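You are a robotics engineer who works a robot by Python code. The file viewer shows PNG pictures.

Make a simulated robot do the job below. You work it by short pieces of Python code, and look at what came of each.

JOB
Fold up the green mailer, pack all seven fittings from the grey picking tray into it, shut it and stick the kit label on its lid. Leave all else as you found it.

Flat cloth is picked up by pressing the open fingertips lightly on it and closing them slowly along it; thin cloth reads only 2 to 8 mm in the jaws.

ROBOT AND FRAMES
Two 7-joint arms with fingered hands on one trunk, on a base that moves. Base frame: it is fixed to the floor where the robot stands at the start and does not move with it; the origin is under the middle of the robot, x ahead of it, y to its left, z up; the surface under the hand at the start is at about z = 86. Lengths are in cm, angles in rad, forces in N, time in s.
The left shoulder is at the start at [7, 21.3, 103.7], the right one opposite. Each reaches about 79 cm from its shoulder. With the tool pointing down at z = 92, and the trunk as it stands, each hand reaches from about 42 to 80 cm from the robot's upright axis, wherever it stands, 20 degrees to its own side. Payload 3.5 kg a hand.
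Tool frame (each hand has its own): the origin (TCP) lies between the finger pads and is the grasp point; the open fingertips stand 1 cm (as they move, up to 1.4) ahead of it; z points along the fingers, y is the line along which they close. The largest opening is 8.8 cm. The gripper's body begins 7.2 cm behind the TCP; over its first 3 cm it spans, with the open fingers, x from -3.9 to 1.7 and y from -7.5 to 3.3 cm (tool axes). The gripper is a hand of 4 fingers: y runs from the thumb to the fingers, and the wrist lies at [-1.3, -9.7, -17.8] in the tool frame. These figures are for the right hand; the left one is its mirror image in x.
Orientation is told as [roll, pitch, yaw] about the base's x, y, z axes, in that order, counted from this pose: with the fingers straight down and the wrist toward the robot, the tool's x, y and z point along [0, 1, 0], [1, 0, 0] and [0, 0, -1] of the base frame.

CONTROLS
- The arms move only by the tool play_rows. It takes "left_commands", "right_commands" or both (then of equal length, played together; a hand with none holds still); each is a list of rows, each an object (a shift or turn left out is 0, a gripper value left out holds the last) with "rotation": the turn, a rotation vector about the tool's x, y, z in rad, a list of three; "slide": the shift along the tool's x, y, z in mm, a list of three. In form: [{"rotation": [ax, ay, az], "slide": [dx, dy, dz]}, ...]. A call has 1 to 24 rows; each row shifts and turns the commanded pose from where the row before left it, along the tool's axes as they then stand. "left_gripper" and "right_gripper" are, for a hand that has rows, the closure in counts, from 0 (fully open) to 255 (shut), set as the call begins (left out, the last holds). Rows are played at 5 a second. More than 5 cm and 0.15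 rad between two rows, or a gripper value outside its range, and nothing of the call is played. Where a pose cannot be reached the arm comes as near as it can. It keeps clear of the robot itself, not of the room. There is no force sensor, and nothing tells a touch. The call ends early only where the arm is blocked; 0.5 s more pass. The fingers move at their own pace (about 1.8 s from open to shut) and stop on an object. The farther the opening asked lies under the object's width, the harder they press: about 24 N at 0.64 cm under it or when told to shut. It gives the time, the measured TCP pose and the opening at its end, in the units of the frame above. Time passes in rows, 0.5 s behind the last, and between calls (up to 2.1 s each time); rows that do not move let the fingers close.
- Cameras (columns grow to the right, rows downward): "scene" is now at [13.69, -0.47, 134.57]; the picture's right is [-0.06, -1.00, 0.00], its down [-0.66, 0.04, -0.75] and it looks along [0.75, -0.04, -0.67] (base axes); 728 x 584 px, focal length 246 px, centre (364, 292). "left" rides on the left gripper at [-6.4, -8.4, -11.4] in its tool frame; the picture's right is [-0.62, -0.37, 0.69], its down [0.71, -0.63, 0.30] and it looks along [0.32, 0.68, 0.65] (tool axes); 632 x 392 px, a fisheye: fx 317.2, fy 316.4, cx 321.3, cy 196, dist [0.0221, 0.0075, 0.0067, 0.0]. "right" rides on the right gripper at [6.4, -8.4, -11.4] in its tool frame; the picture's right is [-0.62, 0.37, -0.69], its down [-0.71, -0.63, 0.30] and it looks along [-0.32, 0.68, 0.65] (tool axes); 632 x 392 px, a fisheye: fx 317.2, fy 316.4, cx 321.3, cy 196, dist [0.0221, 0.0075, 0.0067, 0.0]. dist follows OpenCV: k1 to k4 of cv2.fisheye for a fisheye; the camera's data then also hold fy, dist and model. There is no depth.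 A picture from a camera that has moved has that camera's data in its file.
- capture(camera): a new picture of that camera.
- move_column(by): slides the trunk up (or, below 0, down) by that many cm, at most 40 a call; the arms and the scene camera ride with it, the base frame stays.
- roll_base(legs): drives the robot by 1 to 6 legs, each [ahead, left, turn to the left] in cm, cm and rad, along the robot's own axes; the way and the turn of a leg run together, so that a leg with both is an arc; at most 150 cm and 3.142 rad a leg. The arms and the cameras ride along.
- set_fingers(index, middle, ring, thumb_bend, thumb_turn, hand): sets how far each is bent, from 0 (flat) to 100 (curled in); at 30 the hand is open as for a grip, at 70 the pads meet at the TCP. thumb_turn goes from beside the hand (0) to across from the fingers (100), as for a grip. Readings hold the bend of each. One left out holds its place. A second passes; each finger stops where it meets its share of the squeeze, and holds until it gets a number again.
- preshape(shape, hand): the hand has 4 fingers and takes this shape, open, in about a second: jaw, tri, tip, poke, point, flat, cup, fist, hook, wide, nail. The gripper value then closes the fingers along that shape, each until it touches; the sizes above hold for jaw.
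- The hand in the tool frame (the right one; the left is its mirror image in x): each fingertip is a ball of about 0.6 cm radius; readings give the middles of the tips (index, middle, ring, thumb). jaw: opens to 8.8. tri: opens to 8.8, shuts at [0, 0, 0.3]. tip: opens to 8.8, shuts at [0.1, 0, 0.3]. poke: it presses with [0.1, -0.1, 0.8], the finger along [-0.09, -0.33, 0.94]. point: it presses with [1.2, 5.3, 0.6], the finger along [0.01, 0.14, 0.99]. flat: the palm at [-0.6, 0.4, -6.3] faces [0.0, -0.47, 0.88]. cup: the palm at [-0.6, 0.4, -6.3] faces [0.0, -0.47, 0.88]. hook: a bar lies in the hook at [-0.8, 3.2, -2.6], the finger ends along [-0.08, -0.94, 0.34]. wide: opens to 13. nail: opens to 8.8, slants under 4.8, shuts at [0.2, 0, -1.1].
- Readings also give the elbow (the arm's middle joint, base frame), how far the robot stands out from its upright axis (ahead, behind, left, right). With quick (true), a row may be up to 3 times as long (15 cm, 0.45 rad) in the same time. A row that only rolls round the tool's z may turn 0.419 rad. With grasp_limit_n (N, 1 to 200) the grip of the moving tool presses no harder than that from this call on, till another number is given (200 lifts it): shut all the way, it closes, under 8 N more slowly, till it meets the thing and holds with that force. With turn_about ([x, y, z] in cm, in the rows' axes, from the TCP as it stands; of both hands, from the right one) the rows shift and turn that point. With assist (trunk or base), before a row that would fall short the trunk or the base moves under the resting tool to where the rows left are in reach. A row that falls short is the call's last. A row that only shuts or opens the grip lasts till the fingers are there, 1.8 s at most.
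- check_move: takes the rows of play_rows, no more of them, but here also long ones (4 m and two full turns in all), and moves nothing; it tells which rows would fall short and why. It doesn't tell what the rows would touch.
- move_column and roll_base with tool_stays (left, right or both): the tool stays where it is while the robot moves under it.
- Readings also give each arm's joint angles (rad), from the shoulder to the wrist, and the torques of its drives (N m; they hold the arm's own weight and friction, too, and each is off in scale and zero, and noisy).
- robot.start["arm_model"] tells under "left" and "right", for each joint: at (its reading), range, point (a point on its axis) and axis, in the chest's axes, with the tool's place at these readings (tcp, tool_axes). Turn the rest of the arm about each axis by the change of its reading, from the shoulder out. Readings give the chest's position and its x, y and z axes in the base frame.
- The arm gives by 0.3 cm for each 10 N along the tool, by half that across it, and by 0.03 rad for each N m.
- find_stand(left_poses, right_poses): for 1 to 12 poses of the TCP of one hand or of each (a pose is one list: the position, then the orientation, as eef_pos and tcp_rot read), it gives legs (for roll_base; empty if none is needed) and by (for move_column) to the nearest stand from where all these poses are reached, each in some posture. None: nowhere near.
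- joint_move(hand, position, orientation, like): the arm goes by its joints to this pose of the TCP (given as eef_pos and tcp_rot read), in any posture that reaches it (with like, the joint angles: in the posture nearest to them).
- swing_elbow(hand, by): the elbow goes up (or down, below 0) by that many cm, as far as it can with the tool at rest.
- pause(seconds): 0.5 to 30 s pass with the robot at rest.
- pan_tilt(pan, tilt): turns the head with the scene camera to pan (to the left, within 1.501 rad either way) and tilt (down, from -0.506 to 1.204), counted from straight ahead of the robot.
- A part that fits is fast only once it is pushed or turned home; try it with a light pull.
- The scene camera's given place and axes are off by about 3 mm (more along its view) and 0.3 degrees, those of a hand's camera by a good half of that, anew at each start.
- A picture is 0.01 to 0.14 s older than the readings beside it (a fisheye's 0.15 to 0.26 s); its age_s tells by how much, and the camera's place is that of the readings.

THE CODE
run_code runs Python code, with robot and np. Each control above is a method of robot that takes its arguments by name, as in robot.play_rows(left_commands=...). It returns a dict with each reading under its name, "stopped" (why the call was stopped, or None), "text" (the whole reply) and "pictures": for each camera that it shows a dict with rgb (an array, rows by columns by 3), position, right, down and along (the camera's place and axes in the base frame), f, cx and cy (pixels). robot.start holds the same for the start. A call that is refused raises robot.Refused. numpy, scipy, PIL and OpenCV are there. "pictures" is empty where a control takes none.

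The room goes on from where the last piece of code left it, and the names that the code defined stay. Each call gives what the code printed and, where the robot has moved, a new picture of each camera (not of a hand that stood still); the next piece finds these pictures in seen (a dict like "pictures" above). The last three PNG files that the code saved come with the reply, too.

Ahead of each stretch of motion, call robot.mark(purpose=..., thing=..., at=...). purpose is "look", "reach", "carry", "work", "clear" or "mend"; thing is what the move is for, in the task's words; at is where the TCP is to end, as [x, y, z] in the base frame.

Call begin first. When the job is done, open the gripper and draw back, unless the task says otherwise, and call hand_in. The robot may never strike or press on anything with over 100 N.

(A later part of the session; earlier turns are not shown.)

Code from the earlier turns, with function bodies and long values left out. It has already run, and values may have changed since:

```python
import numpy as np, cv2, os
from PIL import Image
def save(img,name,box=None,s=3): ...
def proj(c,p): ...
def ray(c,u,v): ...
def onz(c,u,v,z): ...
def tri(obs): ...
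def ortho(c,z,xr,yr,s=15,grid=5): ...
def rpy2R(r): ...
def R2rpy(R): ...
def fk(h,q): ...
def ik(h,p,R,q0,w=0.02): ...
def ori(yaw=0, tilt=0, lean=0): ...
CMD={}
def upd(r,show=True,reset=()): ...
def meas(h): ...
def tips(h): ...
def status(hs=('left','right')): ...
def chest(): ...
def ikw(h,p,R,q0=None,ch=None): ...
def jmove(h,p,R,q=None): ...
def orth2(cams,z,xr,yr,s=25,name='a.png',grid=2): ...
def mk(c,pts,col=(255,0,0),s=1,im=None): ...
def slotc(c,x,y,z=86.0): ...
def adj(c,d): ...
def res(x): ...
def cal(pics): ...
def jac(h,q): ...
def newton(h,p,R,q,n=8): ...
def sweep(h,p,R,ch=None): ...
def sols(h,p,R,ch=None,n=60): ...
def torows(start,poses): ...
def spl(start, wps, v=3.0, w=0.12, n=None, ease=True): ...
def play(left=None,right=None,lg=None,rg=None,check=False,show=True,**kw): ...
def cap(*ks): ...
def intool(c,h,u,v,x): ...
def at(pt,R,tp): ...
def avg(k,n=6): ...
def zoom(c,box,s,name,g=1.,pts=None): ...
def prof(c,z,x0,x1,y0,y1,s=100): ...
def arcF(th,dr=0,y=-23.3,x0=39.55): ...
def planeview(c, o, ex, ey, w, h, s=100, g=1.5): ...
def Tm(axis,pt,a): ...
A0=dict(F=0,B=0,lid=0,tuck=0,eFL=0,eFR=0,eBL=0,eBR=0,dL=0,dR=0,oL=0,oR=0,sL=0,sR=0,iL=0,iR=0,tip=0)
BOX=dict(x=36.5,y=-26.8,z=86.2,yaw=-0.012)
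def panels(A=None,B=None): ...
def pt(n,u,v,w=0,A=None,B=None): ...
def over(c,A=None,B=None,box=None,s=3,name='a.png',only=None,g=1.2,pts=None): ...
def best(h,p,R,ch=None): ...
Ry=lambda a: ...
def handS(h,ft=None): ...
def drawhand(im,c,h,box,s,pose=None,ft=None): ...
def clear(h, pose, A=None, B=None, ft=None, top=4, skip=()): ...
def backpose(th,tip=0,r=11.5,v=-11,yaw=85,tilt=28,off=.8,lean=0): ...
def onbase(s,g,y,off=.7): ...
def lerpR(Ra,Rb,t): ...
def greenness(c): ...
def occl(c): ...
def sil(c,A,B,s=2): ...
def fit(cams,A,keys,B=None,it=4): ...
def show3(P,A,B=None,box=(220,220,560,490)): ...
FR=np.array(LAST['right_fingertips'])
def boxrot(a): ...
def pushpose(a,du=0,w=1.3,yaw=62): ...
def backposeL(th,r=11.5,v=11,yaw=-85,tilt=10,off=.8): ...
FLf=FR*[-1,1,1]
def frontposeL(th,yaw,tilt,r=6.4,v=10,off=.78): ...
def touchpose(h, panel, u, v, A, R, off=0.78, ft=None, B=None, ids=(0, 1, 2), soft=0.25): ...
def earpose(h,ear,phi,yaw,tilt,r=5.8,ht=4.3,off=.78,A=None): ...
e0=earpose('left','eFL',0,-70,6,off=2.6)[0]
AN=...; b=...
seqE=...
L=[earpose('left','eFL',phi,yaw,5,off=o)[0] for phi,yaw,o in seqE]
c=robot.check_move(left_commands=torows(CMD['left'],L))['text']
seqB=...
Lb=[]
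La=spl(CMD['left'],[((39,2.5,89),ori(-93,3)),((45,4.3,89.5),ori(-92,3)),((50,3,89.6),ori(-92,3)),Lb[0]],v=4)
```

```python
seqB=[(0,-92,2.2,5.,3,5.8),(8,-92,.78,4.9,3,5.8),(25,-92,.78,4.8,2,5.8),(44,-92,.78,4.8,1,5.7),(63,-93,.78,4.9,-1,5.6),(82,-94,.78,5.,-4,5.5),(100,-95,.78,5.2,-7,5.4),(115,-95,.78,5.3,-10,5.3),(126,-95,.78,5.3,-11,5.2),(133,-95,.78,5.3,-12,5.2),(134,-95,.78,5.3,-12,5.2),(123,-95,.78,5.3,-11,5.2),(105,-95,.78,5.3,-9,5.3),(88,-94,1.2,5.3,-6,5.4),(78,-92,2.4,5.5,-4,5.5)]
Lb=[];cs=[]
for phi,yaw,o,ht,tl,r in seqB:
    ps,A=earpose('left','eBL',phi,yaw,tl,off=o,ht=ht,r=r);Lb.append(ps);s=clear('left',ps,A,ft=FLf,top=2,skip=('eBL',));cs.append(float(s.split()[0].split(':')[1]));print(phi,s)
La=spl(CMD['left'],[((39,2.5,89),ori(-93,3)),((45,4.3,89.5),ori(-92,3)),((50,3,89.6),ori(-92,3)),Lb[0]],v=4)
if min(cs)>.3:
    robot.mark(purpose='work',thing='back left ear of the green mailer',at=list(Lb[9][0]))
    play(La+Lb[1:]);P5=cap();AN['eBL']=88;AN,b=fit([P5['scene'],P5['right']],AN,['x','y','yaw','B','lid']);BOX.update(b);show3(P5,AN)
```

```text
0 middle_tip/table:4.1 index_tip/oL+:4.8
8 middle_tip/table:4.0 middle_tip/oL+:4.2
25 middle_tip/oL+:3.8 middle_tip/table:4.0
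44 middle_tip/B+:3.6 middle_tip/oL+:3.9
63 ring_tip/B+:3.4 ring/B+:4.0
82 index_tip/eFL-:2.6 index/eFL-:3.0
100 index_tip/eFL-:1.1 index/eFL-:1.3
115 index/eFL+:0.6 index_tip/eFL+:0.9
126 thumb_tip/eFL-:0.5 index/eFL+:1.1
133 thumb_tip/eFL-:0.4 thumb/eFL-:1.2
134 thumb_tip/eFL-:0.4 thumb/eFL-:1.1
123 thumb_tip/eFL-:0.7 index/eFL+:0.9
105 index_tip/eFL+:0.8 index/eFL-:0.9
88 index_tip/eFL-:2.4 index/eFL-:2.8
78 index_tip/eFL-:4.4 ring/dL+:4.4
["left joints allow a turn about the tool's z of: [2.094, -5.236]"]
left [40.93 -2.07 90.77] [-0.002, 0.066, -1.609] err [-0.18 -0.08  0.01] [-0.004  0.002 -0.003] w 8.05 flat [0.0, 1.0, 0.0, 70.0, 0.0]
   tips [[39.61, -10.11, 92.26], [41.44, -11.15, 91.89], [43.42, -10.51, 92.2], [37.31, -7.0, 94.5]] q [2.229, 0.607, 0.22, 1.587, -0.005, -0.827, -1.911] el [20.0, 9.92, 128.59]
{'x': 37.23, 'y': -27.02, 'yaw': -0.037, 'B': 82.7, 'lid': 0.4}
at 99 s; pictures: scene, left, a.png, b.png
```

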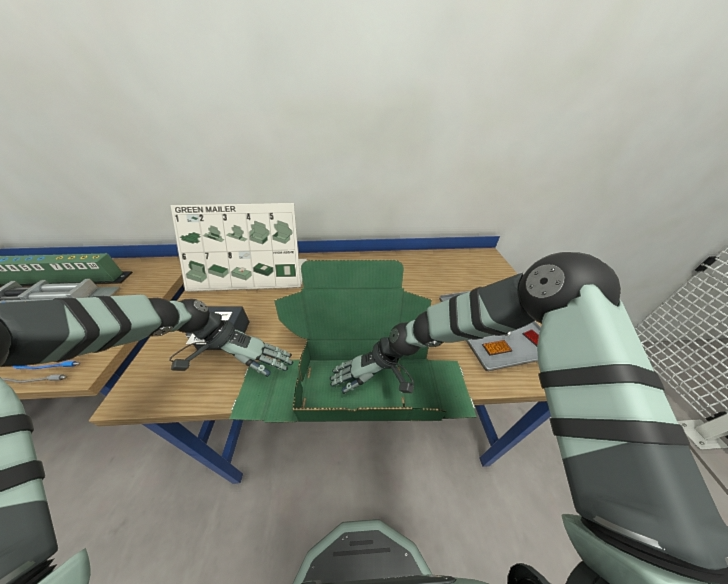

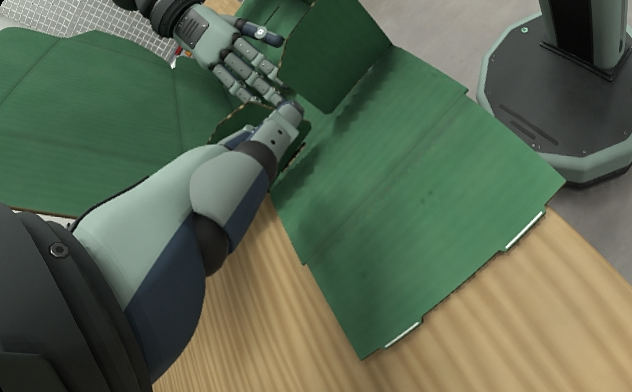

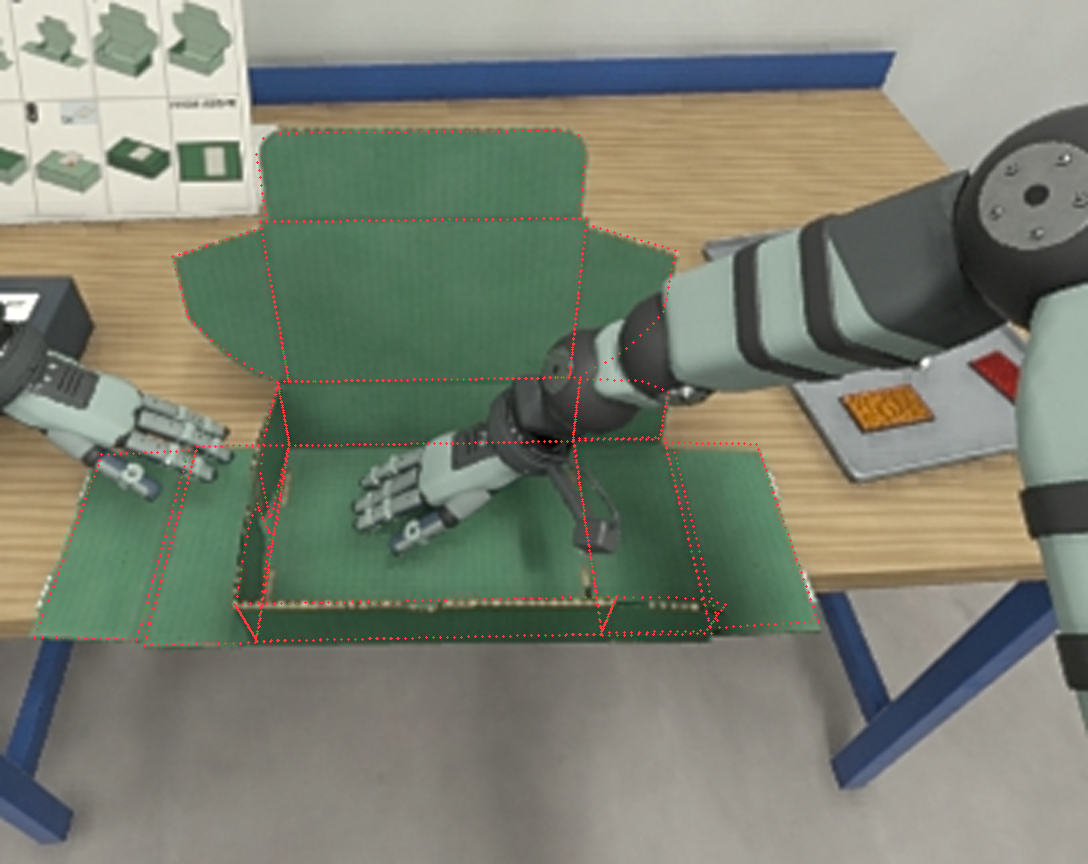

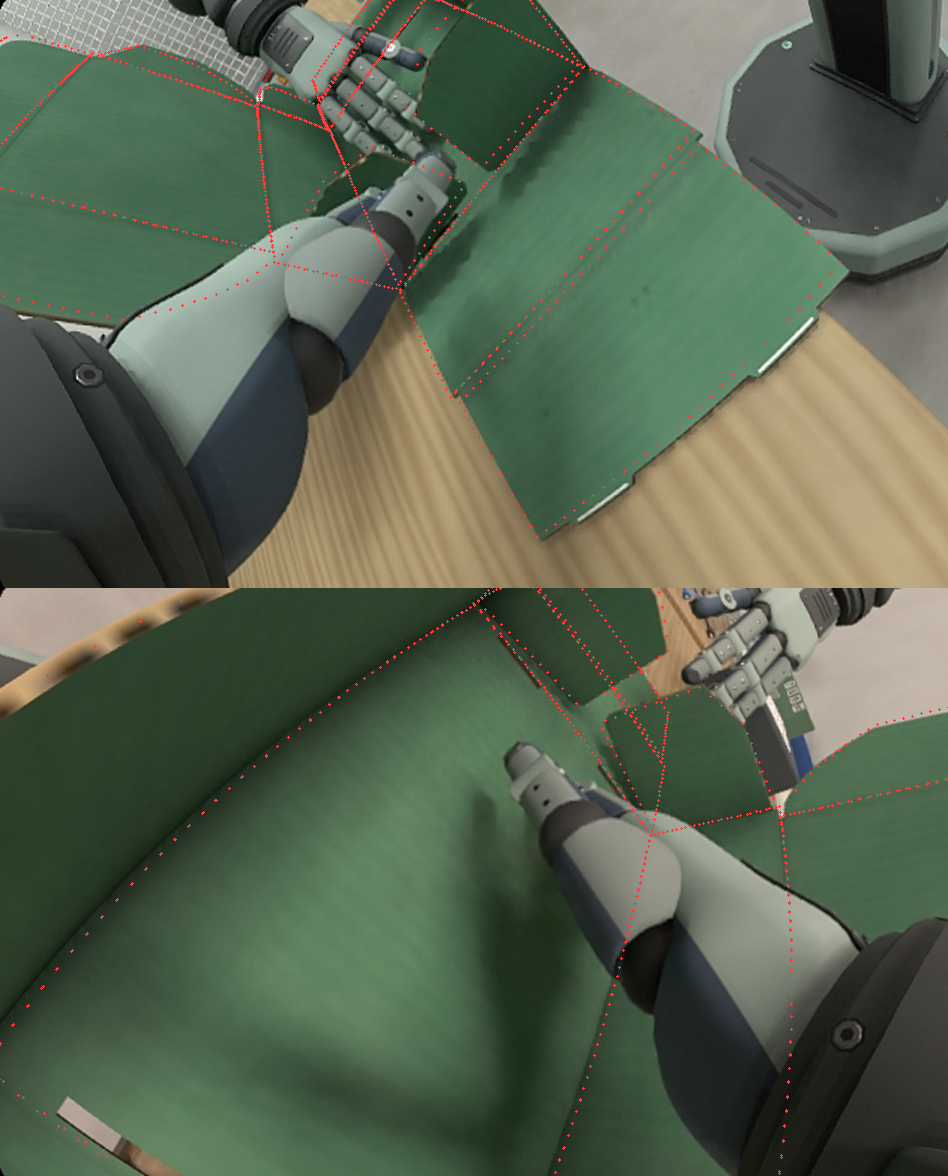

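```python
AN,b=fit([P5['scene'],P5['left'],P5['right']],AN,['x','y','yaw','F','B','lid','eFL','eBL']);BOX.update(b)
yb=np.degrees(BOX['yaw'])
Rh5=ori(-86+yb,-7);hp=pt('base',1.8,-3.3,0)
holdL=lambda z:at((hp[0],hp[1],z),Rh5,FLf[1])
p0,R_=CMD['left']
L=spl(CMD['left'],[((39.5,-4,94.8),ori(-90,-5)),((37.5,-12,94.5),Rh5),holdL(91.5),holdL(88)],v=3.8)+[holdL(z) for z in (86.9,86.2,85.85)]
print([clear('left',x,AN,ft=FLf,top=1,skip=('base',)) for x in L])
def earseq(h,ear,seq,show=True):
    out=[]
    for phi,yaw,o,ht,tl,r in seq:
        ps,A=earpose(h,ear,phi,yaw+yb,tl,off=o,ht=ht,r=r);out.append(ps)
        if show: print(phi,ps[0].round(1),clear(h,ps,A,ft=FR,top=2,skip=(ear,)),'|',clear('left',holdL(86.8),A,ft=FLf,top=2,skip=('base',)))
    return out
AN.update(B=85)
sB=[(0,89,2.2,4.6,3,5.8),(8,89,.78,4.5,3,5.8),(25,89,.78,4.4,3,5.8),(44,89,.78,4.3,3,5.7),(63,89,.78,4.2,3,5.7),(82,88,.78,4.2,3,5.6),(100,86,.78,4.2,3,5.6),(115,84,.78,4.2,3,5.6),(126,83,.78,4.2,3,5.6),(133,82,.78,4.2,3,5.6),(134,82,.78,4.2,3,5.6),(123,82,.78,4.2,3,5.6),(105,82,.78,4.2,3,5.6),(88,82,1.2,4.3,3,5.6),(78,80,2.6,4.5,3,5.8)]
Rb=earseq('right','eBR',sB)
p0,R_=CMD['right']
Ra=spl(CMD['right'],[(p0+[0,-1.5,2.2],R_),((38,-46,88.8),ori(85,-2)),((41.5,-57,89),ori(86,2)),((47,-57.5,89),ori(86,3)),Rb[0]],v=4.2)
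print([clear('right',x,AN,ft=FR,top=1) for x in Ra]);print(len(L),len(Ra))
play(L,Ra,check=True)
```

```text
{'x': 36.93, 'y': -26.73, 'yaw': -0.049, 'F': 88.6, 'B': 81.6, 'lid': 0.7, 'eFL': 84.2, 'eBL': 91.8}
['middle_tip/eBL-:2.0', 'middle_tip/eBL-:1.6', 'ring_tip/eBL+:1.2', 'ring/eBL+:3.4', 'ring/eBL+:5.6', 'ring_tip/B+:5.2', 'ring_tip/B+:4.9', 'middle_tip/table:4.0', 'middle_tip/table:1.4', 'middle_tip/table:0.3', 'middle_tip/table:-0.4', 'middle_tip/table:-0.8']
0 [ 47.2 -53.5  88. ] middle_tip/table:3.5 index_tip/oR+:4.4 | middle_tip/table:0.2 flange/eBL+:2.6
8 [ 45.  -53.4  88.1] middle_tip/table:3.6 index_tip/oR+:3.9 | middle_tip/table:0.2 flange/eBL+:2.6
25 [ 43.3 -53.1  88.2] middle_tip/oR+:3.5 middle_tip/table:3.7 | middle_tip/table:0.2 flange/eBL+:2.6
44 [ 41.6 -52.1  88.3] middle_tip/B+:3.6 middle_tip/oR+:3.6 | middle_tip/table:0.2 flange/eBL+:2.6
63 [ 39.5 -51.   88.5] ring_tip/B+:3.5 middle_tip/oR+:3.8 | middle_tip/table:0.2 flange/eBL+:2.6
82 [ 37.9 -49.7  88.7] ring_tip/B+:3.6 middle_tip/oR+:4.0 | middle_tip/table:0.2 flange/eBL+:2.6
100 [ 37.2 -47.8  88.7] ring_tip/B+:3.5 ring/B+:3.7 | middle_tip/table:0.2 flange/eBL+:2.6
115 [ 36.6 -45.9  88.6] ring_tip/B+:3.8 middle_tip/base+:3.9 | middle_tip/table:0.2 flange/eBL+:2.6
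126 [ 36.3 -44.6  88.5] middle_tip/base+:3.8 middle_tip/table:3.9 | middle_tip/table:0.2 flange/eBL+:2.6
133 [ 36.4 -43.8  88.4] middle_tip/base+:3.7 middle_tip/table:3.9 | middle_tip/table:0.2 flange/eBL+:2.6
134 [ 36.4 -43.7  88.4] middle_tip/base+:3.7 middle_tip/table:3.8 | middle_tip/table:0.2 flange/eBL+:2.6
123 [ 36.2 -44.9  88.5] middle_tip/base+:3.8 ring_tip/B+:3.9 | middle_tip/table:0.2 flange/eBL+:2.6
105 [ 36.6 -47.1  88.7] ring_tip/B+:3.5 ring/B+:3.7 | middle_tip/table:0.2 flange/eBL+:2.6
88 [ 36.9 -49.3  88.8] ring_tip/B+:3.8 middle_tip/oR+:4.1 | middle_tip/table:0.2 flange/eBL+:2.6
78 [ 37.4 -51.5  88.9] middle_tip/oR+:4.2 middle_tip/table:4.4 | middle_tip/table:0.2 flange/eBL+:2.6
['middle_tip/base+:1.2', 'middle_tip/base+:1.9', 'middle_tip/base+:2.5', 'middle_tip/base+:3.0', 'ring/B+:2.9', 'ring_tip/eBR+:2.0', 'ring_tip/eBR+:0.5', 'middle_tip/eBR+:1.0', 'index_tip/eBR-:1.7', 'index_tip/eBR-:2.0', 'thumb_tip/eBR+:0.9']
12 11
every row is in reach
left fingertips at the last pose, as now bent (base frame): [[36.6, -29.3, 86.3], [38.5, -30.1, 85.9], [40.4, -29.4, 86.3], [34.1, -26.4, 88.7]]
right fingertips at the last pose, as now bent (base frame): [[46.7, -45.4, 90.5], [48.6, -44.9, 89.7], [50.4, -45.5, 90.4], [44.1, -48.7, 92.2]]
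at 99 s; pictures: scene
```

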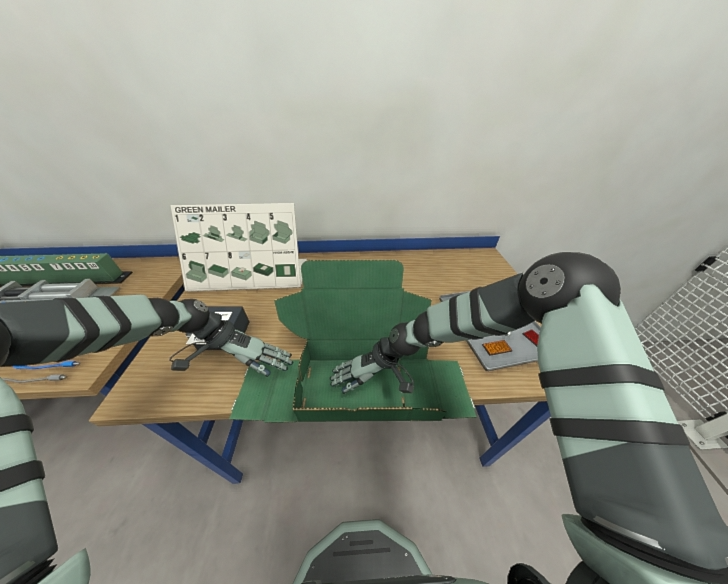

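```python
Ra=spl(CMD['right'],[(p0+[0,-1.5,2.2],R_),((37.5,-46,88.8),ori(85,-2)),((40,-58,89.2),ori(86,2)),((46.5,-59,89.2),ori(86,3)),Rb[0]],n=12)
print([clear('right',x,AN,ft=FR,top=1) for x in Ra])
sB[8:12]=[(124,83,.78,4.2,3,5.6),(130,82,.78,4.2,3,5.6),(131,82,.78,4.2,3,5.6),(121,82,.78,4.2,3,5.6)]
Rb=earseq('right','eBR',sB,False)
robot.mark(purpose='reach',thing='back right ear of the green mailer',at=list(Ra[-1][0]))
play(L,Ra,show=False)
robot.mark(purpose='work',thing='back right ear of the green mailer',at=list(Rb[9][0]))
play(right=Rb[1:]);status(('left',));P5=cap();AN['eBR']=88;AN,b=fit([P5['scene'],P5['left'],P5['right']],AN,['x','y','yaw','F','B','lid','eBR']);BOX.update(b);show3(P5,AN)
```

```text
['middle_tip/base+:1.2', 'middle_tip/base+:1.9', 'middle_tip/base+:2.4', 'middle_tip/base+:2.9', 'middle_tip/base+:3.3', 'ring_tip/eBR+:2.9', 'ring_tip/eBR+:1.9', 'ring_tip/eBR+:2.3', 'middle_tip/eBR-:2.0', 'index_tip/eBR-:3.4', 'index_tip/eBR-:2.1', 'thumb_tip/eBR+:0.9']
["left joints allow a turn about the tool's z of: [1.745, -2.618]", "right joints allow a turn about the tool's z of: [3.491, -2.618]"]
["right joints allow a turn about the tool's z of: [5.411, -2.269]"]
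right [ 37.1  -51.56  88.66] [0.0, -0.056, 1.346] err [-0.29 -0.08 -0.22] [ 0.004 -0.001 -0.001] w 0.0 flat [0.0, 1.0, 0.0, 70.0, 0.0]
   tips [[37.9, -43.59, 91.08], [39.84, -43.35, 90.46], [41.63, -44.21, 91.23], [34.76, -46.51, 92.92]] q [2.306, 0.719, 0.073, 1.838, -0.187, -0.539, -1.744] el [17.45, -68.11, 128.47]
left [ 37.41 -21.49  85.83] [0.009, 0.091, -1.549] err [-0.11 -0.39  0.54] [-0.031 -0.01  -0.   ] w 0.01 flat [0.0, 0.0, 0.0, 70.0, 0.0]
   tips [[36.6, -29.7, 87.05], [38.45, -30.49, 86.7], [40.38, -29.83, 87.13], [34.05, -26.72, 89.4]] q [2.063, 0.288, 0.496, 1.789, 0.01, -0.326, -1.559] el [25.44, 1.06, 126.75]
{'x': 36.9, 'y': -27.64, 'yaw': -0.046, 'F': 87.5, 'B': 80.3, 'lid': 2.3, 'eBR': 95.7}
at 106 s; pictures: scene, right, left, a.png, b.png
```

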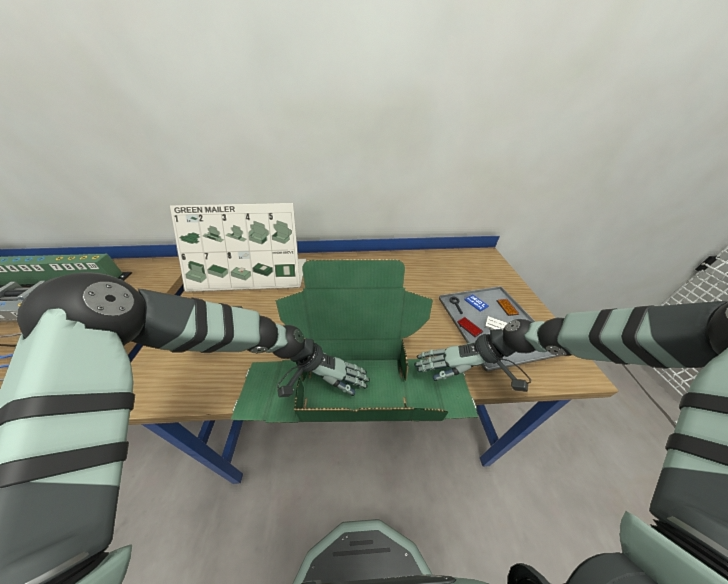

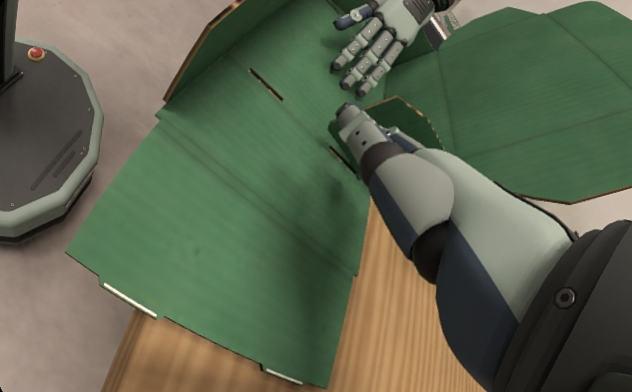

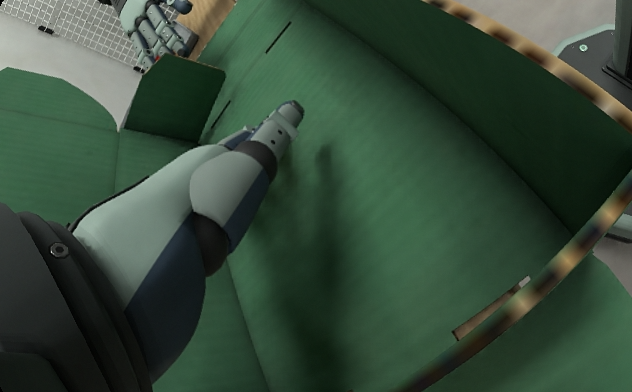

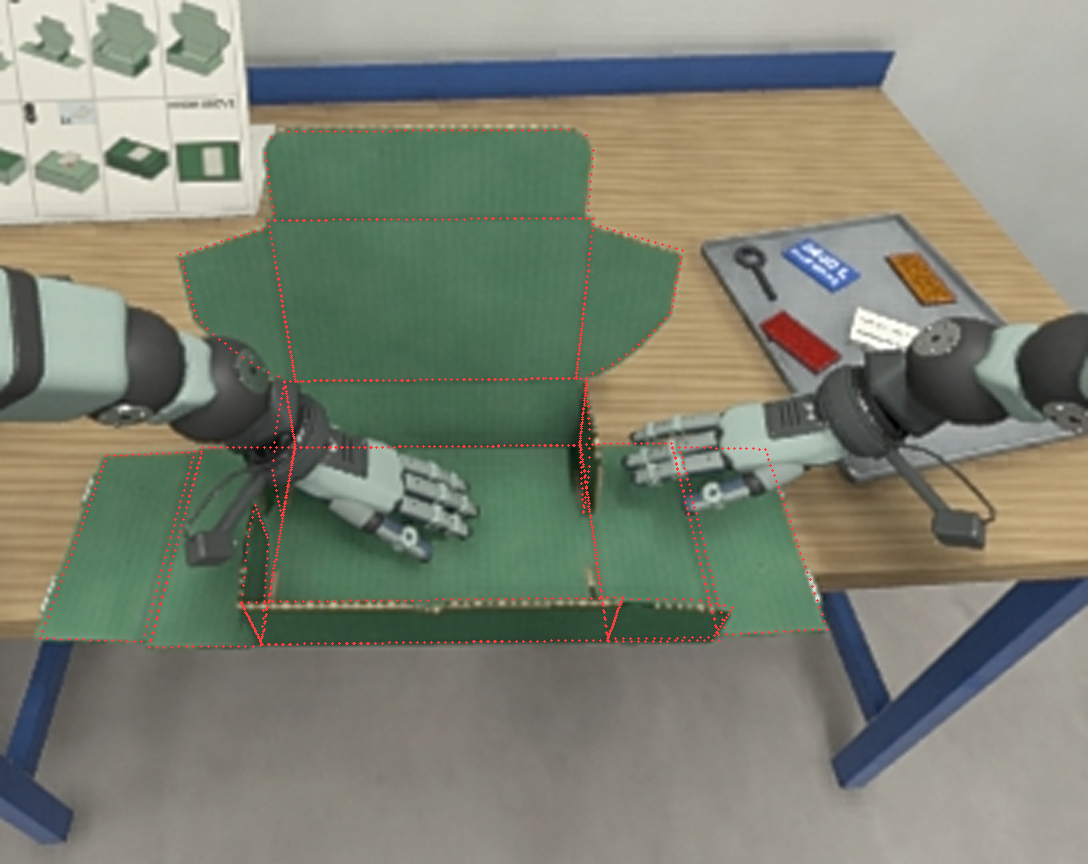

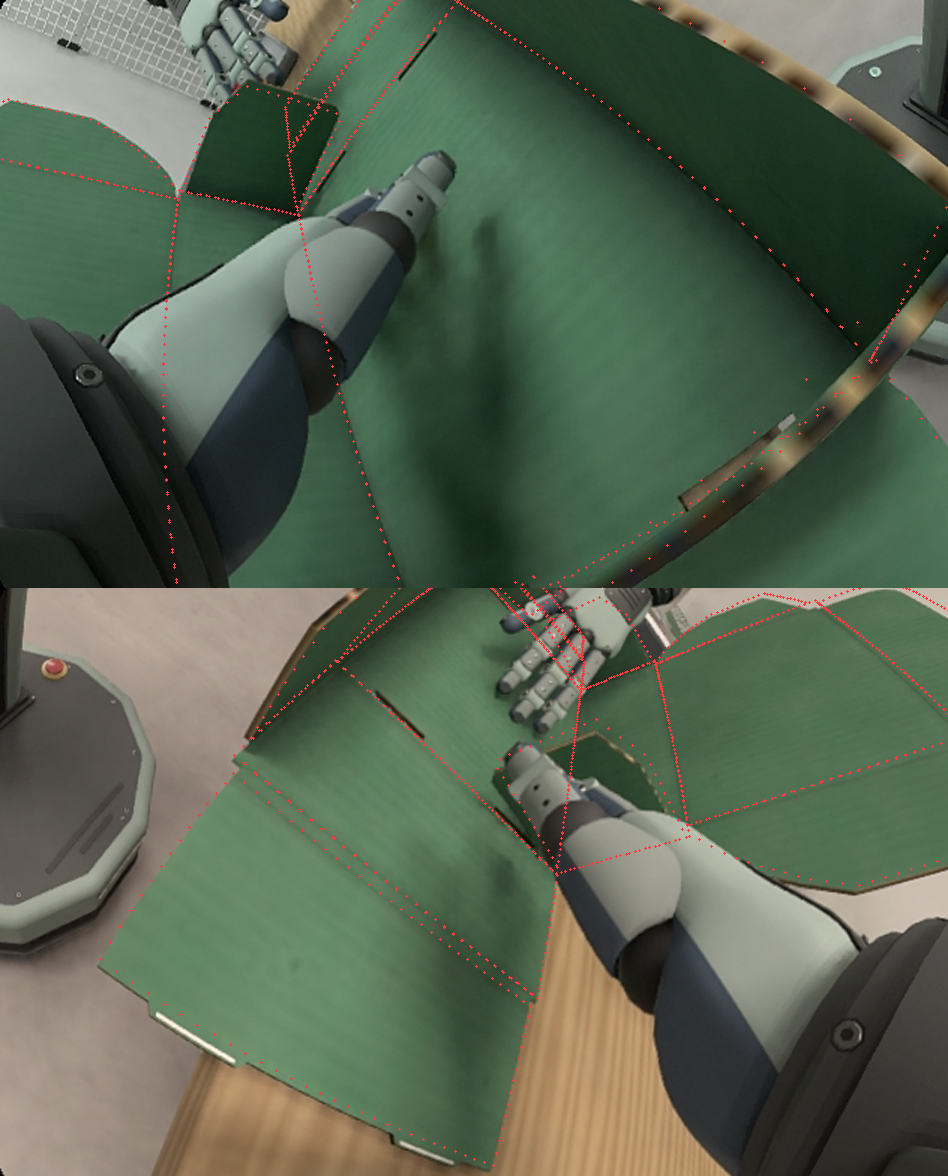

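```python
AN.update(eBR=91,B=81,lid=1,F=90);yb=np.degrees(BOX['yaw'])
sF=[(0,72,2.2,4.3,5,5.8),(8,72,.78,4.3,5,5.8),(25,74,.78,4.3,5,5.8),(44,77,.78,4.2,5,5.7),(63,81,.78,4.2,5,5.6),(82,85,.78,4.1,5,5.5),(100,88,.78,4.1,5,5.4),(114,90,.78,4.1,5,5.3),(124,91,.78,4.1,5,5.2),(130,92,.78,4.1,5,5.2),(131,92,.78,4.1,5,5.2),(121,91,.78,4.1,5,5.2),(104,90,.78,4.1,5,5.3),(87,88,1.2,4.3,5,5.4),(76,86,2.6,4.5,5,5.5)]
Rb=earseq('right','eFR',sF)
Ra=spl(CMD['right'],[((33,-57.5,88.8),ori(76,4)),((25,-60,88.5),ori(72,5)),((20.3,-56.5,88),ori(70,5)),Rb[0]],v=4.2)
print([clear('right',x,AN,ft=FR,top=1) for x in Ra])
c=robot.check_move(right_commands=torows(CMD['right'],Ra+Rb[1:]))['text'];print(c)
```

```text
0 [ 20.3 -52.   87.8] ring_tip/oR+:4.2 ring/oR+:4.7 | middle_tip/table:0.2 flange/eBL+:2.2
8 [ 22.5 -52.2  87.8] middle_tip/oR+:3.7 ring_tip/oR+:3.7 | middle_tip/table:0.2 flange/eBL+:2.2
25 [ 24.4 -52.2  87.8] middle_tip/oR+:3.4 ring_tip/oR+:3.7 | middle_tip/table:0.2 flange/eBL+:2.2
44 [ 26.7 -51.8  87.7] middle_tip/oR+:3.3 middle_tip/F+:3.6 | middle_tip/table:0.2 flange/eBL+:2.2
63 [ 29.3 -51.2  87.8] index_tip/F+:3.5 middle_tip/oR+:3.5 | middle_tip/table:0.2 flange/eBL+:2.2
82 [ 31.3 -50.1  87.8] ring_tip/eBR-:2.6 ring/eBR-:3.3 | middle_tip/table:0.2 flange/eBL+:2.2
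100 [ 32.2 -48.5  87.8] ring_tip/eBR-:1.3 ring/eBR-:1.7 | middle_tip/table:0.2 flange/eBL+:2.2
114 [ 32.7 -47.   87.7] ring/eBR+:1.0 ring_tip/eBR+:1.2 | middle_tip/table:0.2 flange/eBL+:2.2
124 [ 33.1 -45.9  87.6] ring/eBR+:0.9 thumb_tip/F+:1.7 | middle_tip/table:0.2 flange/eBL+:2.2
130 [ 33.2 -45.3  87.6] ring/eBR+:0.9 thumb_tip/F+:1.4 | middle_tip/table:0.2 flange/eBL+:2.2
131 [ 33.2 -45.2  87.6] ring/eBR+:0.9 thumb_tip/F+:1.4 | middle_tip/table:0.2 flange/eBL+:2.2
121 [ 33.  -46.2  87.7] ring/eBR+:1.0 ring_tip/eBR+:1.7 | middle_tip/table:0.2 flange/eBL+:2.2
104 [ 32.4 -48.2  87.8] ring_tip/eBR-:1.2 ring/eBR-:1.5 | middle_tip/table:0.2 flange/eBL+:2.2
87 [ 31.8 -50.1  88. ] ring_tip/eBR-:2.5 ring/eBR-:3.2 | middle_tip/table:0.2 flange/eBL+:2.2
76 [ 30.5 -52.3  88.2] middle_tip/oR+:3.8 middle_tip/table:4.0 | middle_tip/table:0.2 flange/eBL+:2.2
['middle_tip/oR+:4.2', 'middle_tip/iR+:4.3', 'middle_tip/iR+:4.3', 'index_tip/eFR+:4.0', 'middle_tip/eFR-:3.7', 'middle_tip/eFR-:3.2', 'ring_tip/eFR-:1.6', 'ring_tip/eFR-:1.4']
every row is in reach
right fingertips at the last pose, as now bent (base frame): [[30.3, -44.4, 90.9], [32.3, -43.9, 90.2], [34.1, -44.7, 90.9], [27.5, -47.6, 92.5]]
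at 106 s; pictures: scene
```

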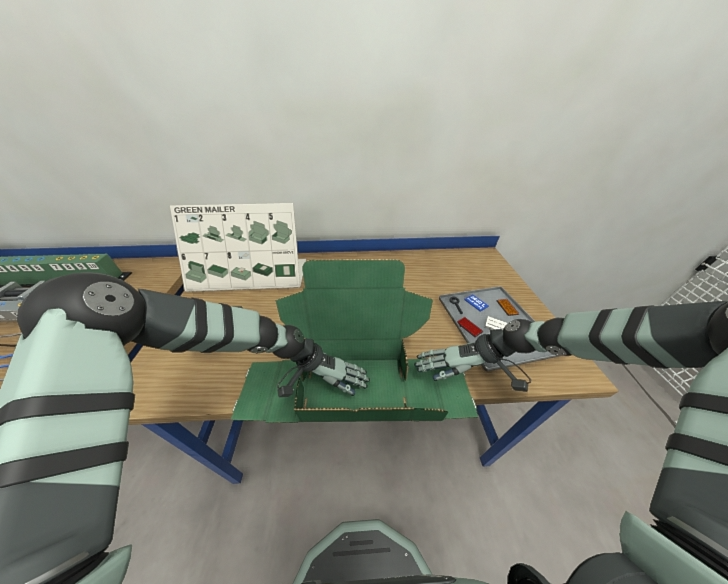

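```python
robot.mark(purpose='work',thing='front right ear of the green mailer',at=list(Rb[9][0]))
play(right=Ra+Rb[1:]);P5=cap();AN['eFR']=87;AN,b=fit([P5['scene'],P5['left'],P5['right']],AN,['x','y','yaw','F','B','lid']);BOX.update(b);show3(P5,AN,box=(270,320,460,440))
over(P5['scene'],AN,box=(280,320,450,435),s=7,name='a.png')
```

```text
["right joints allow a turn about the tool's z of: [1.571, -1.92]"]
right [ 30.46 -52.3   88.09] [-0.002, -0.091, 1.456] err [-0.    0.03 -0.12] [ 0.003 -0.002  0.001] w 0.0 flat [0.0, 1.0, 0.0, 70.0, 0.0]
   tips [[30.36, -44.38, 90.78], [32.29, -44.04, 90.12], [34.18, -44.57, 90.99], [27.55, -47.69, 92.5]] q [2.389, 0.661, -0.206, 2.012, -0.401, -0.525, -1.885] el [16.66, -67.35, 130.52]
{'x': 36.92, 'y': -27.54, 'yaw': -0.046, 'F': 87.0, 'B': 81.5, 'lid': 0.6}
at 111 s; pictures: scene, right, b.png, a.png
```

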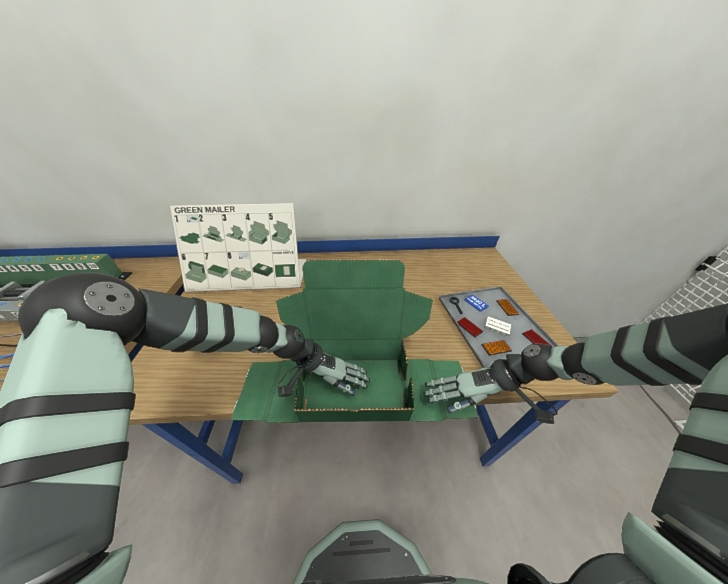

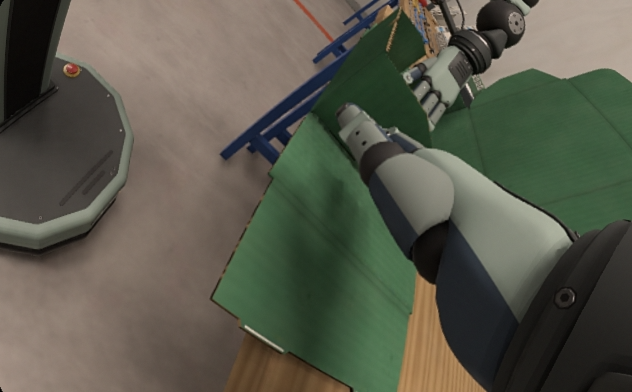

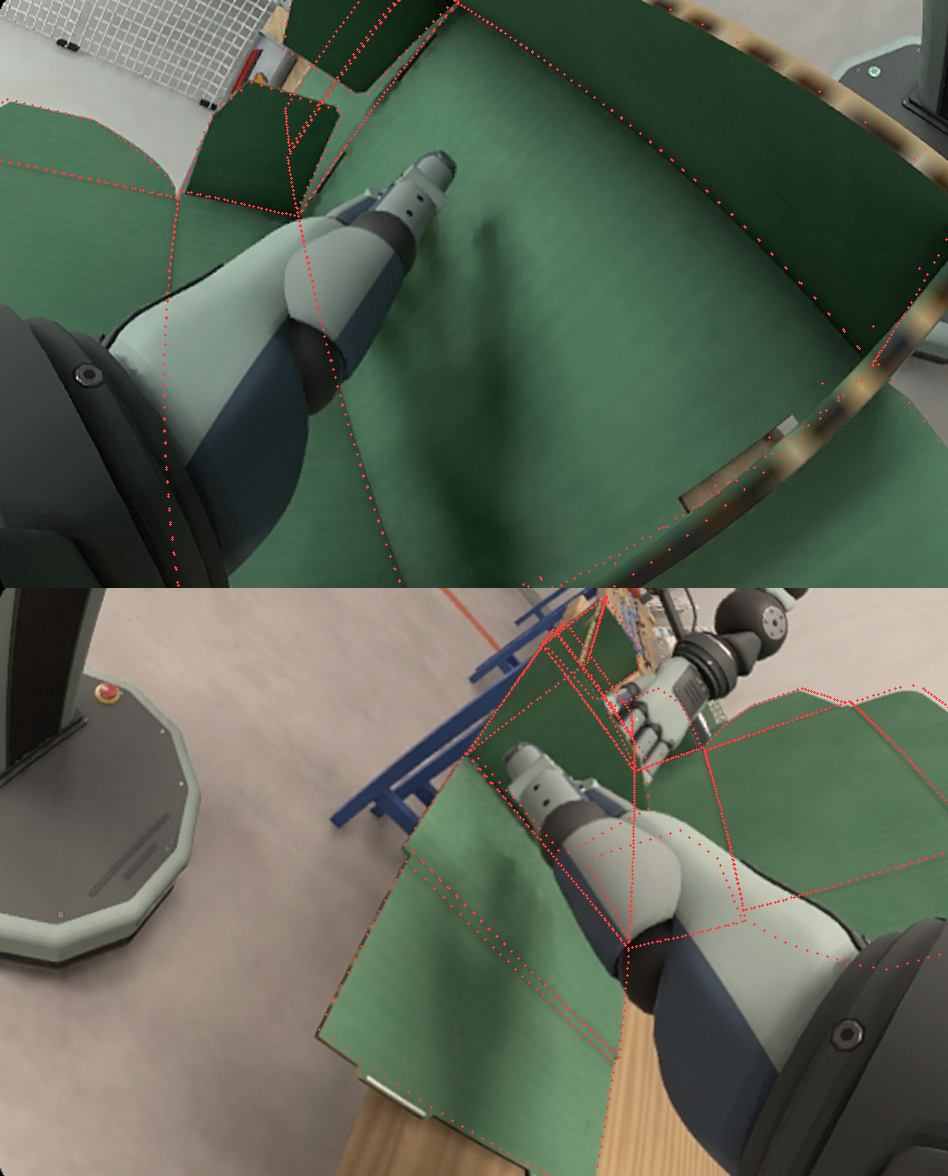

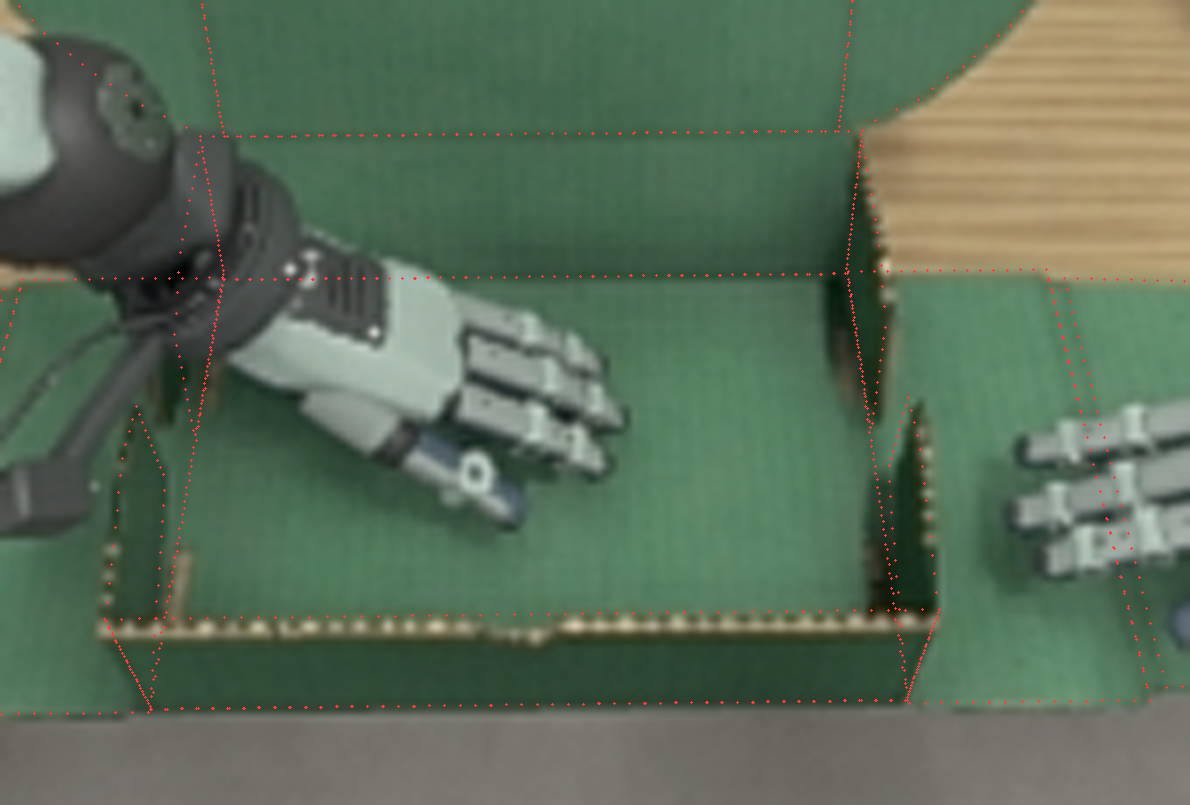

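```python
AN.update(eFR=84)
def local_ortho(c,panel,ur,vr,s=50,A=None,w=0,g=1.3):
    T=panels(A or AN)[panel][0];us=ur[1]-(np.arange(int((ur[1]-ur[0])*s))+.5)/s;vs=vr[1]-(np.arange(int((vr[1]-vr[0])*s))+.5)/s
    U,V=np.meshgrid(us,vs,indexing='ij');X=np.stack([U,V,np.full_like(U,w),np.ones_like(U)],-1)@T.T
    uv=proj(c,X[...,:3]).astype(np.float32);im=cv2.remap((255*(c['rgb']/255.)**(1/g)).astype(np.uint8),uv[...,0],uv[...,1],cv2.INTER_CUBIC)
    for u in range(int(np.ceil(ur[0])),int(ur[1])+1):
        cv2.putText(im,str(u),(2,int((ur[1]-u)*s)+4),0,.4,(255,255,0),1)
        for v in range(int(np.ceil(vr[0])),int(vr[1])+1):
            cv2.drawMarker(im,(int((vr[1]-v)*s),int((ur[1]-u)*s)),(255,255,0),cv2.MARKER_CROSS,5,1)
    for v in range(int(np.ceil(vr[0])),int(vr[1])+1): cv2.putText(im,str(v),(int((vr[1]-v)*s)-10,12),0,.4,(255,255,0),1)
    return im
cr=avg('right');Image.fromarray(local_ortho(cr,'base',(-10,9),(-31,-11),55)).save('a.png')
zoom(cr,(200,280,330,392),9,'b.png',1.3)
```

```text
at 111 s; pictures: a.png, b.png
```

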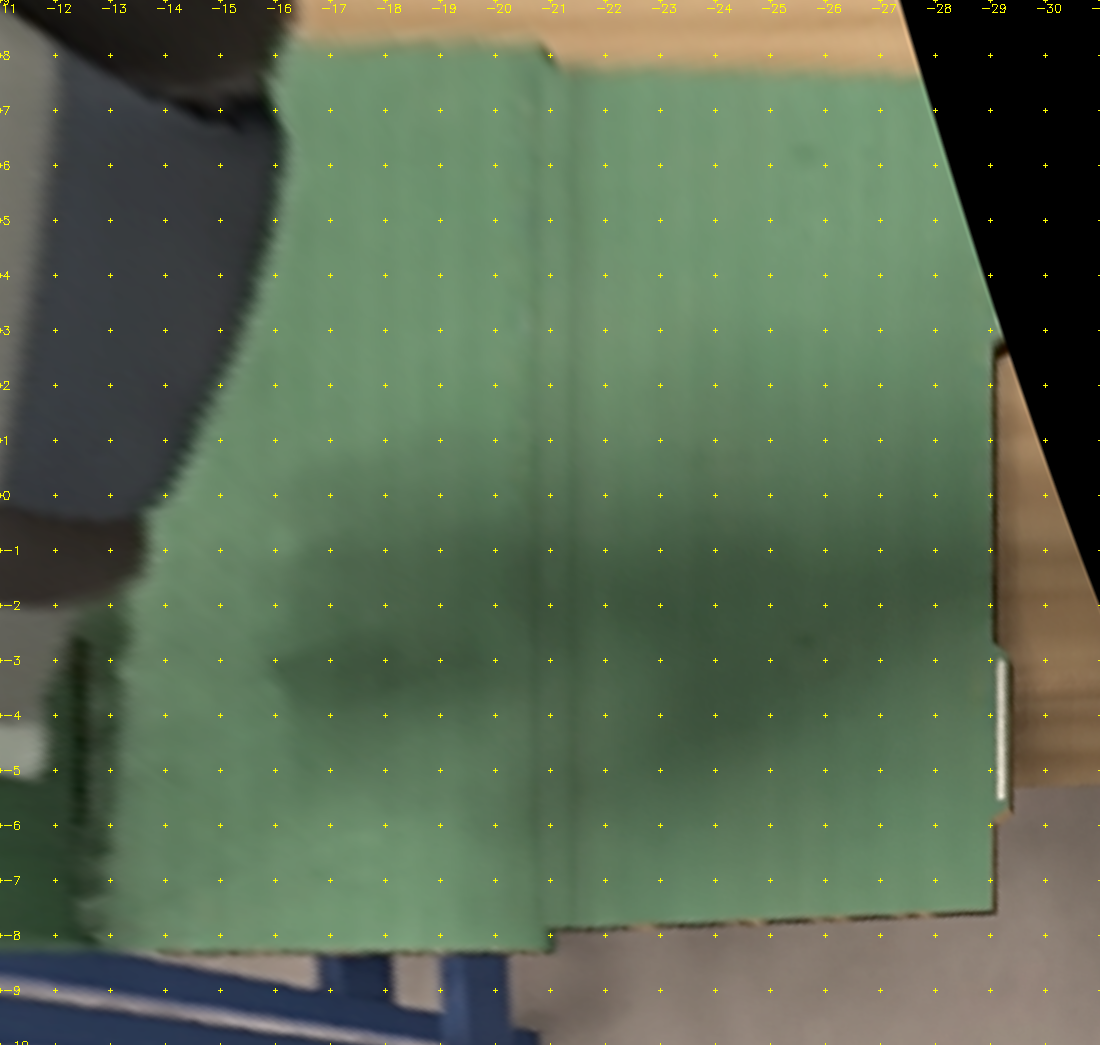

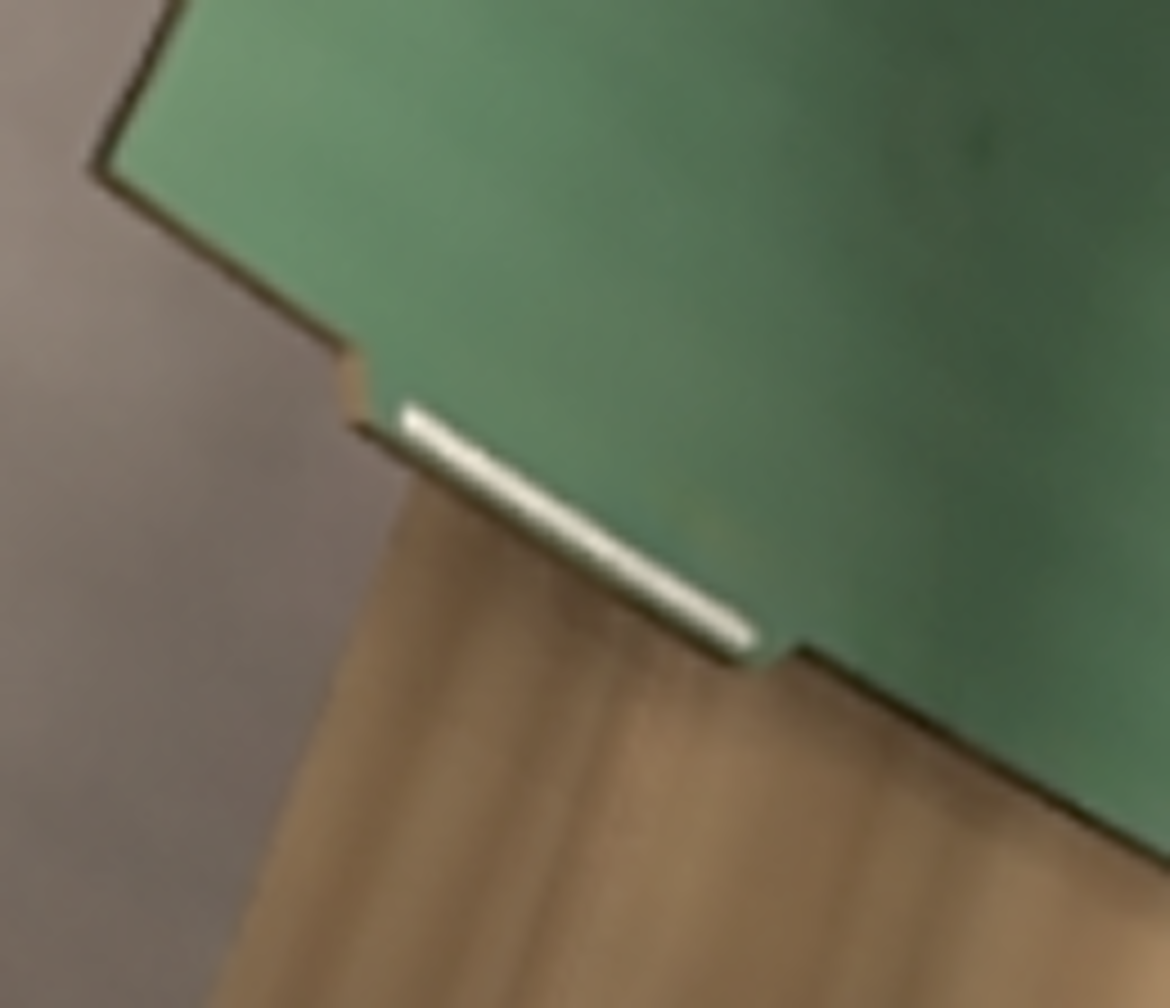

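```python
_pan=panels
def panels(A=None,B=None):
    a=dict(A0);a.update(A or {});o=_pan(A,B)
    for s,n in ((1,'L'),(-1,'R')):
        To=o['o'+n][0];Ti=To@Tm((s,0,0),(0,s*21.05,.15),a['i'+n]);del o['s'+n]
        f=lambda T,pts:(T,np.array([(T@[u,s*v,0,1])[:3] for u,v in pts]))
        o['o'+n]=f(To,[(-8.3,12.65),(8.3,12.65),(8.3,21.05),(-8.3,21.05)])
        o['i'+n]=f(Ti,[(-7.9,21.05),(7.9,21.05),(7.6,29.05),(5.9,29.05),(5.7,29.33),(2.9,29.33),(2.7,29.05),(-2.7,29.05),(-2.9,29.33),(-5.7,29.33),(-5.9,29.05),(-7.6,29.05)])
    return o
def sidepose(h,o,i,u,yaw,tilt,r=6.2,off=.78,ft=None,B=None):
    n,s=('R',-1) if h=='right' else ('L',1);A={**AN,'o'+n:o,'i'+n:i}
    return touchpose(h,'i'+n,u,s*(21.05+r),A,ori(yaw+np.degrees((B or BOX)['yaw']),tilt),off,ft=ft,B=B),A
s1=[(0,0,-6.9,75,38,2.2),(0,0,-6.9,75,38,1.1),(7,0,-6.9,75,38,.85),(16,1,-6.6,76,37,.8),(27,3,-5.5,79,35,.8),(39,5,-3.8,83,33,.8),(51,6,-2,87,31,.8),(63,7,-.7,89,30,.8),(73,7,0,90,30,.8),(80,7,0,90,30,.8)]
R1=[]
for o,i,u,yaw,tl,off in s1:
    ps,A=sidepose('right',o,i,u,yaw,tl,off=off,r=6.3);R1.append(ps);print(o,ps[0].round(1),clear('right',ps,A,ft=FR,top=4),best('right',*ps))
pre=(R1[0][0]+[-1.2,-4.3,-.2],R1[0][1])
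Ra=spl(CMD['right'],[((28,-60,87),ori(79,12)),((25.3,-66,84),ori(75,24)),((24.5,-66,79.5),ori(73,35)),pre,R1[0]],v=4,w=.13)
print([clear('right',x,AN,ft=FR,top=1) for x in Ra])
c=robot.check_move(right_commands=torows(CMD['right'],Ra+R1[1:]))['text'];print(c)
```

```text
0 [ 26.1 -59.5  77.2] middle/iR-:1.4 middle_tip/iR-:1.4 ring/iR-:1.5 ring_tip/iR-:1.6 0.0 m0.65 q[ 1.1  1.3  0.8  1.4 -0.8 -1.  -1.9] el[  8. -76. 109.]
0 [ 26.1 -59.5  78.3] middle/iR-:0.3 middle_tip/iR-:0.3 ring/iR-:0.4 ring_tip/iR-:0.5 0.0 m0.65 q[ 1.2  1.3  0.6  1.4 -0.8 -1.  -1.9] el[  8. -77. 110.]
7 [ 26.3 -59.7  80.3] middle_tip/iR-:0.1 middle/iR-:0.2 ring_tip/iR-:0.4 ring/iR-:0.5 0.0 m0.67 q[ 1.5  1.3  0.4  1.5 -0.8 -1.  -1.9] el[  7. -77. 112.]
16 [ 26.7 -59.6  82.9] middle_tip/iR-:0.0 middle/iR-:0.3 ring_tip/iR-:0.5 index_tip/iR-:0.6 0.0 m0.68 q[ 1.8  1.3  0.1  1.6 -0.8 -1.  -1.9] el[  8. -77. 115.]
27 [ 28.1 -59.1  86. ] middle_tip/iR-:0.0 index_tip/iR-:0.5 middle/iR-:0.5 index/iR-:0.7 0.0 m0.66 q[ 2.1  1.2 -0.1  1.6 -0.8 -1.  -1.8] el[  9. -77. 118.]
39 [ 30.1 -57.9  89. ] middle_tip/iR-:0.0 index_tip/iR-:0.7 middle/iR-:0.7 ring_tip/iR-:0.8 0.0 m0.66 q[ 2.2  1.1 -0.1  1.6 -0.8 -1.  -1.8] el[ 11. -76. 121.]
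51 [ 32.4 -56.1  91.6] middle_tip/iR-:0.0 middle/iR-:0.8 ring_tip/iR-:0.8 index_tip/iR-:0.9 0.0 m0.69 q[ 2.2  1.  -0.1  1.6 -0.8 -1.  -1.7] el[ 13. -74. 122.]
63 [ 34.  -53.7  93.4] middle_tip/iR-:0.0 ring_tip/iR-:0.8 middle/iR-:0.9 index_tip/iR-:1.0 0.0 m0.72 q[ 2.2  1.  -0.   1.7 -0.8 -1.  -1.7] el[ 14. -73. 124.]
73 [ 34.9 -51.3  94.4] middle_tip/iR-:0.0 ring_tip/iR-:0.8 middle/iR-:1.0 index_tip/iR-:1.1 0.0 m0.74 q[ 2.2  0.9  0.1  1.7 -0.7 -1.  -1.7] el[ 15. -73. 124.]
80 [ 35.  -49.6  94.9] middle_tip/iR-:0.0 ring_tip/iR-:0.8 middle/iR-:1.0 index_tip/iR-:1.1 0.0 m0.72 q[ 2.2  0.9  0.1  1.7 -0.6 -0.9 -1.7] el[ 15. -73. 124.]
['middle_tip/oR+:4.0', 'middle_tip/iR+:3.9', 'middle_tip/iR+:3.7', 'middle_tip/iR+:3.2', 'middle_tip/iR+:3.3', 'middle_tip/iR+:3.2', 'middle_tip/iR-:3.0', 'middle_tip/iR-:1.7', 'middle/iR-:1.4']
every row is in reach
right fingertips at the last pose, as now bent (base frame): [[34.2, -43.6, 100.6], [36.2, -42.8, 100.2], [38.0, -43.6, 100.7], [31.6, -47.3, 100.6]]
at 111 s; pictures: scene
```

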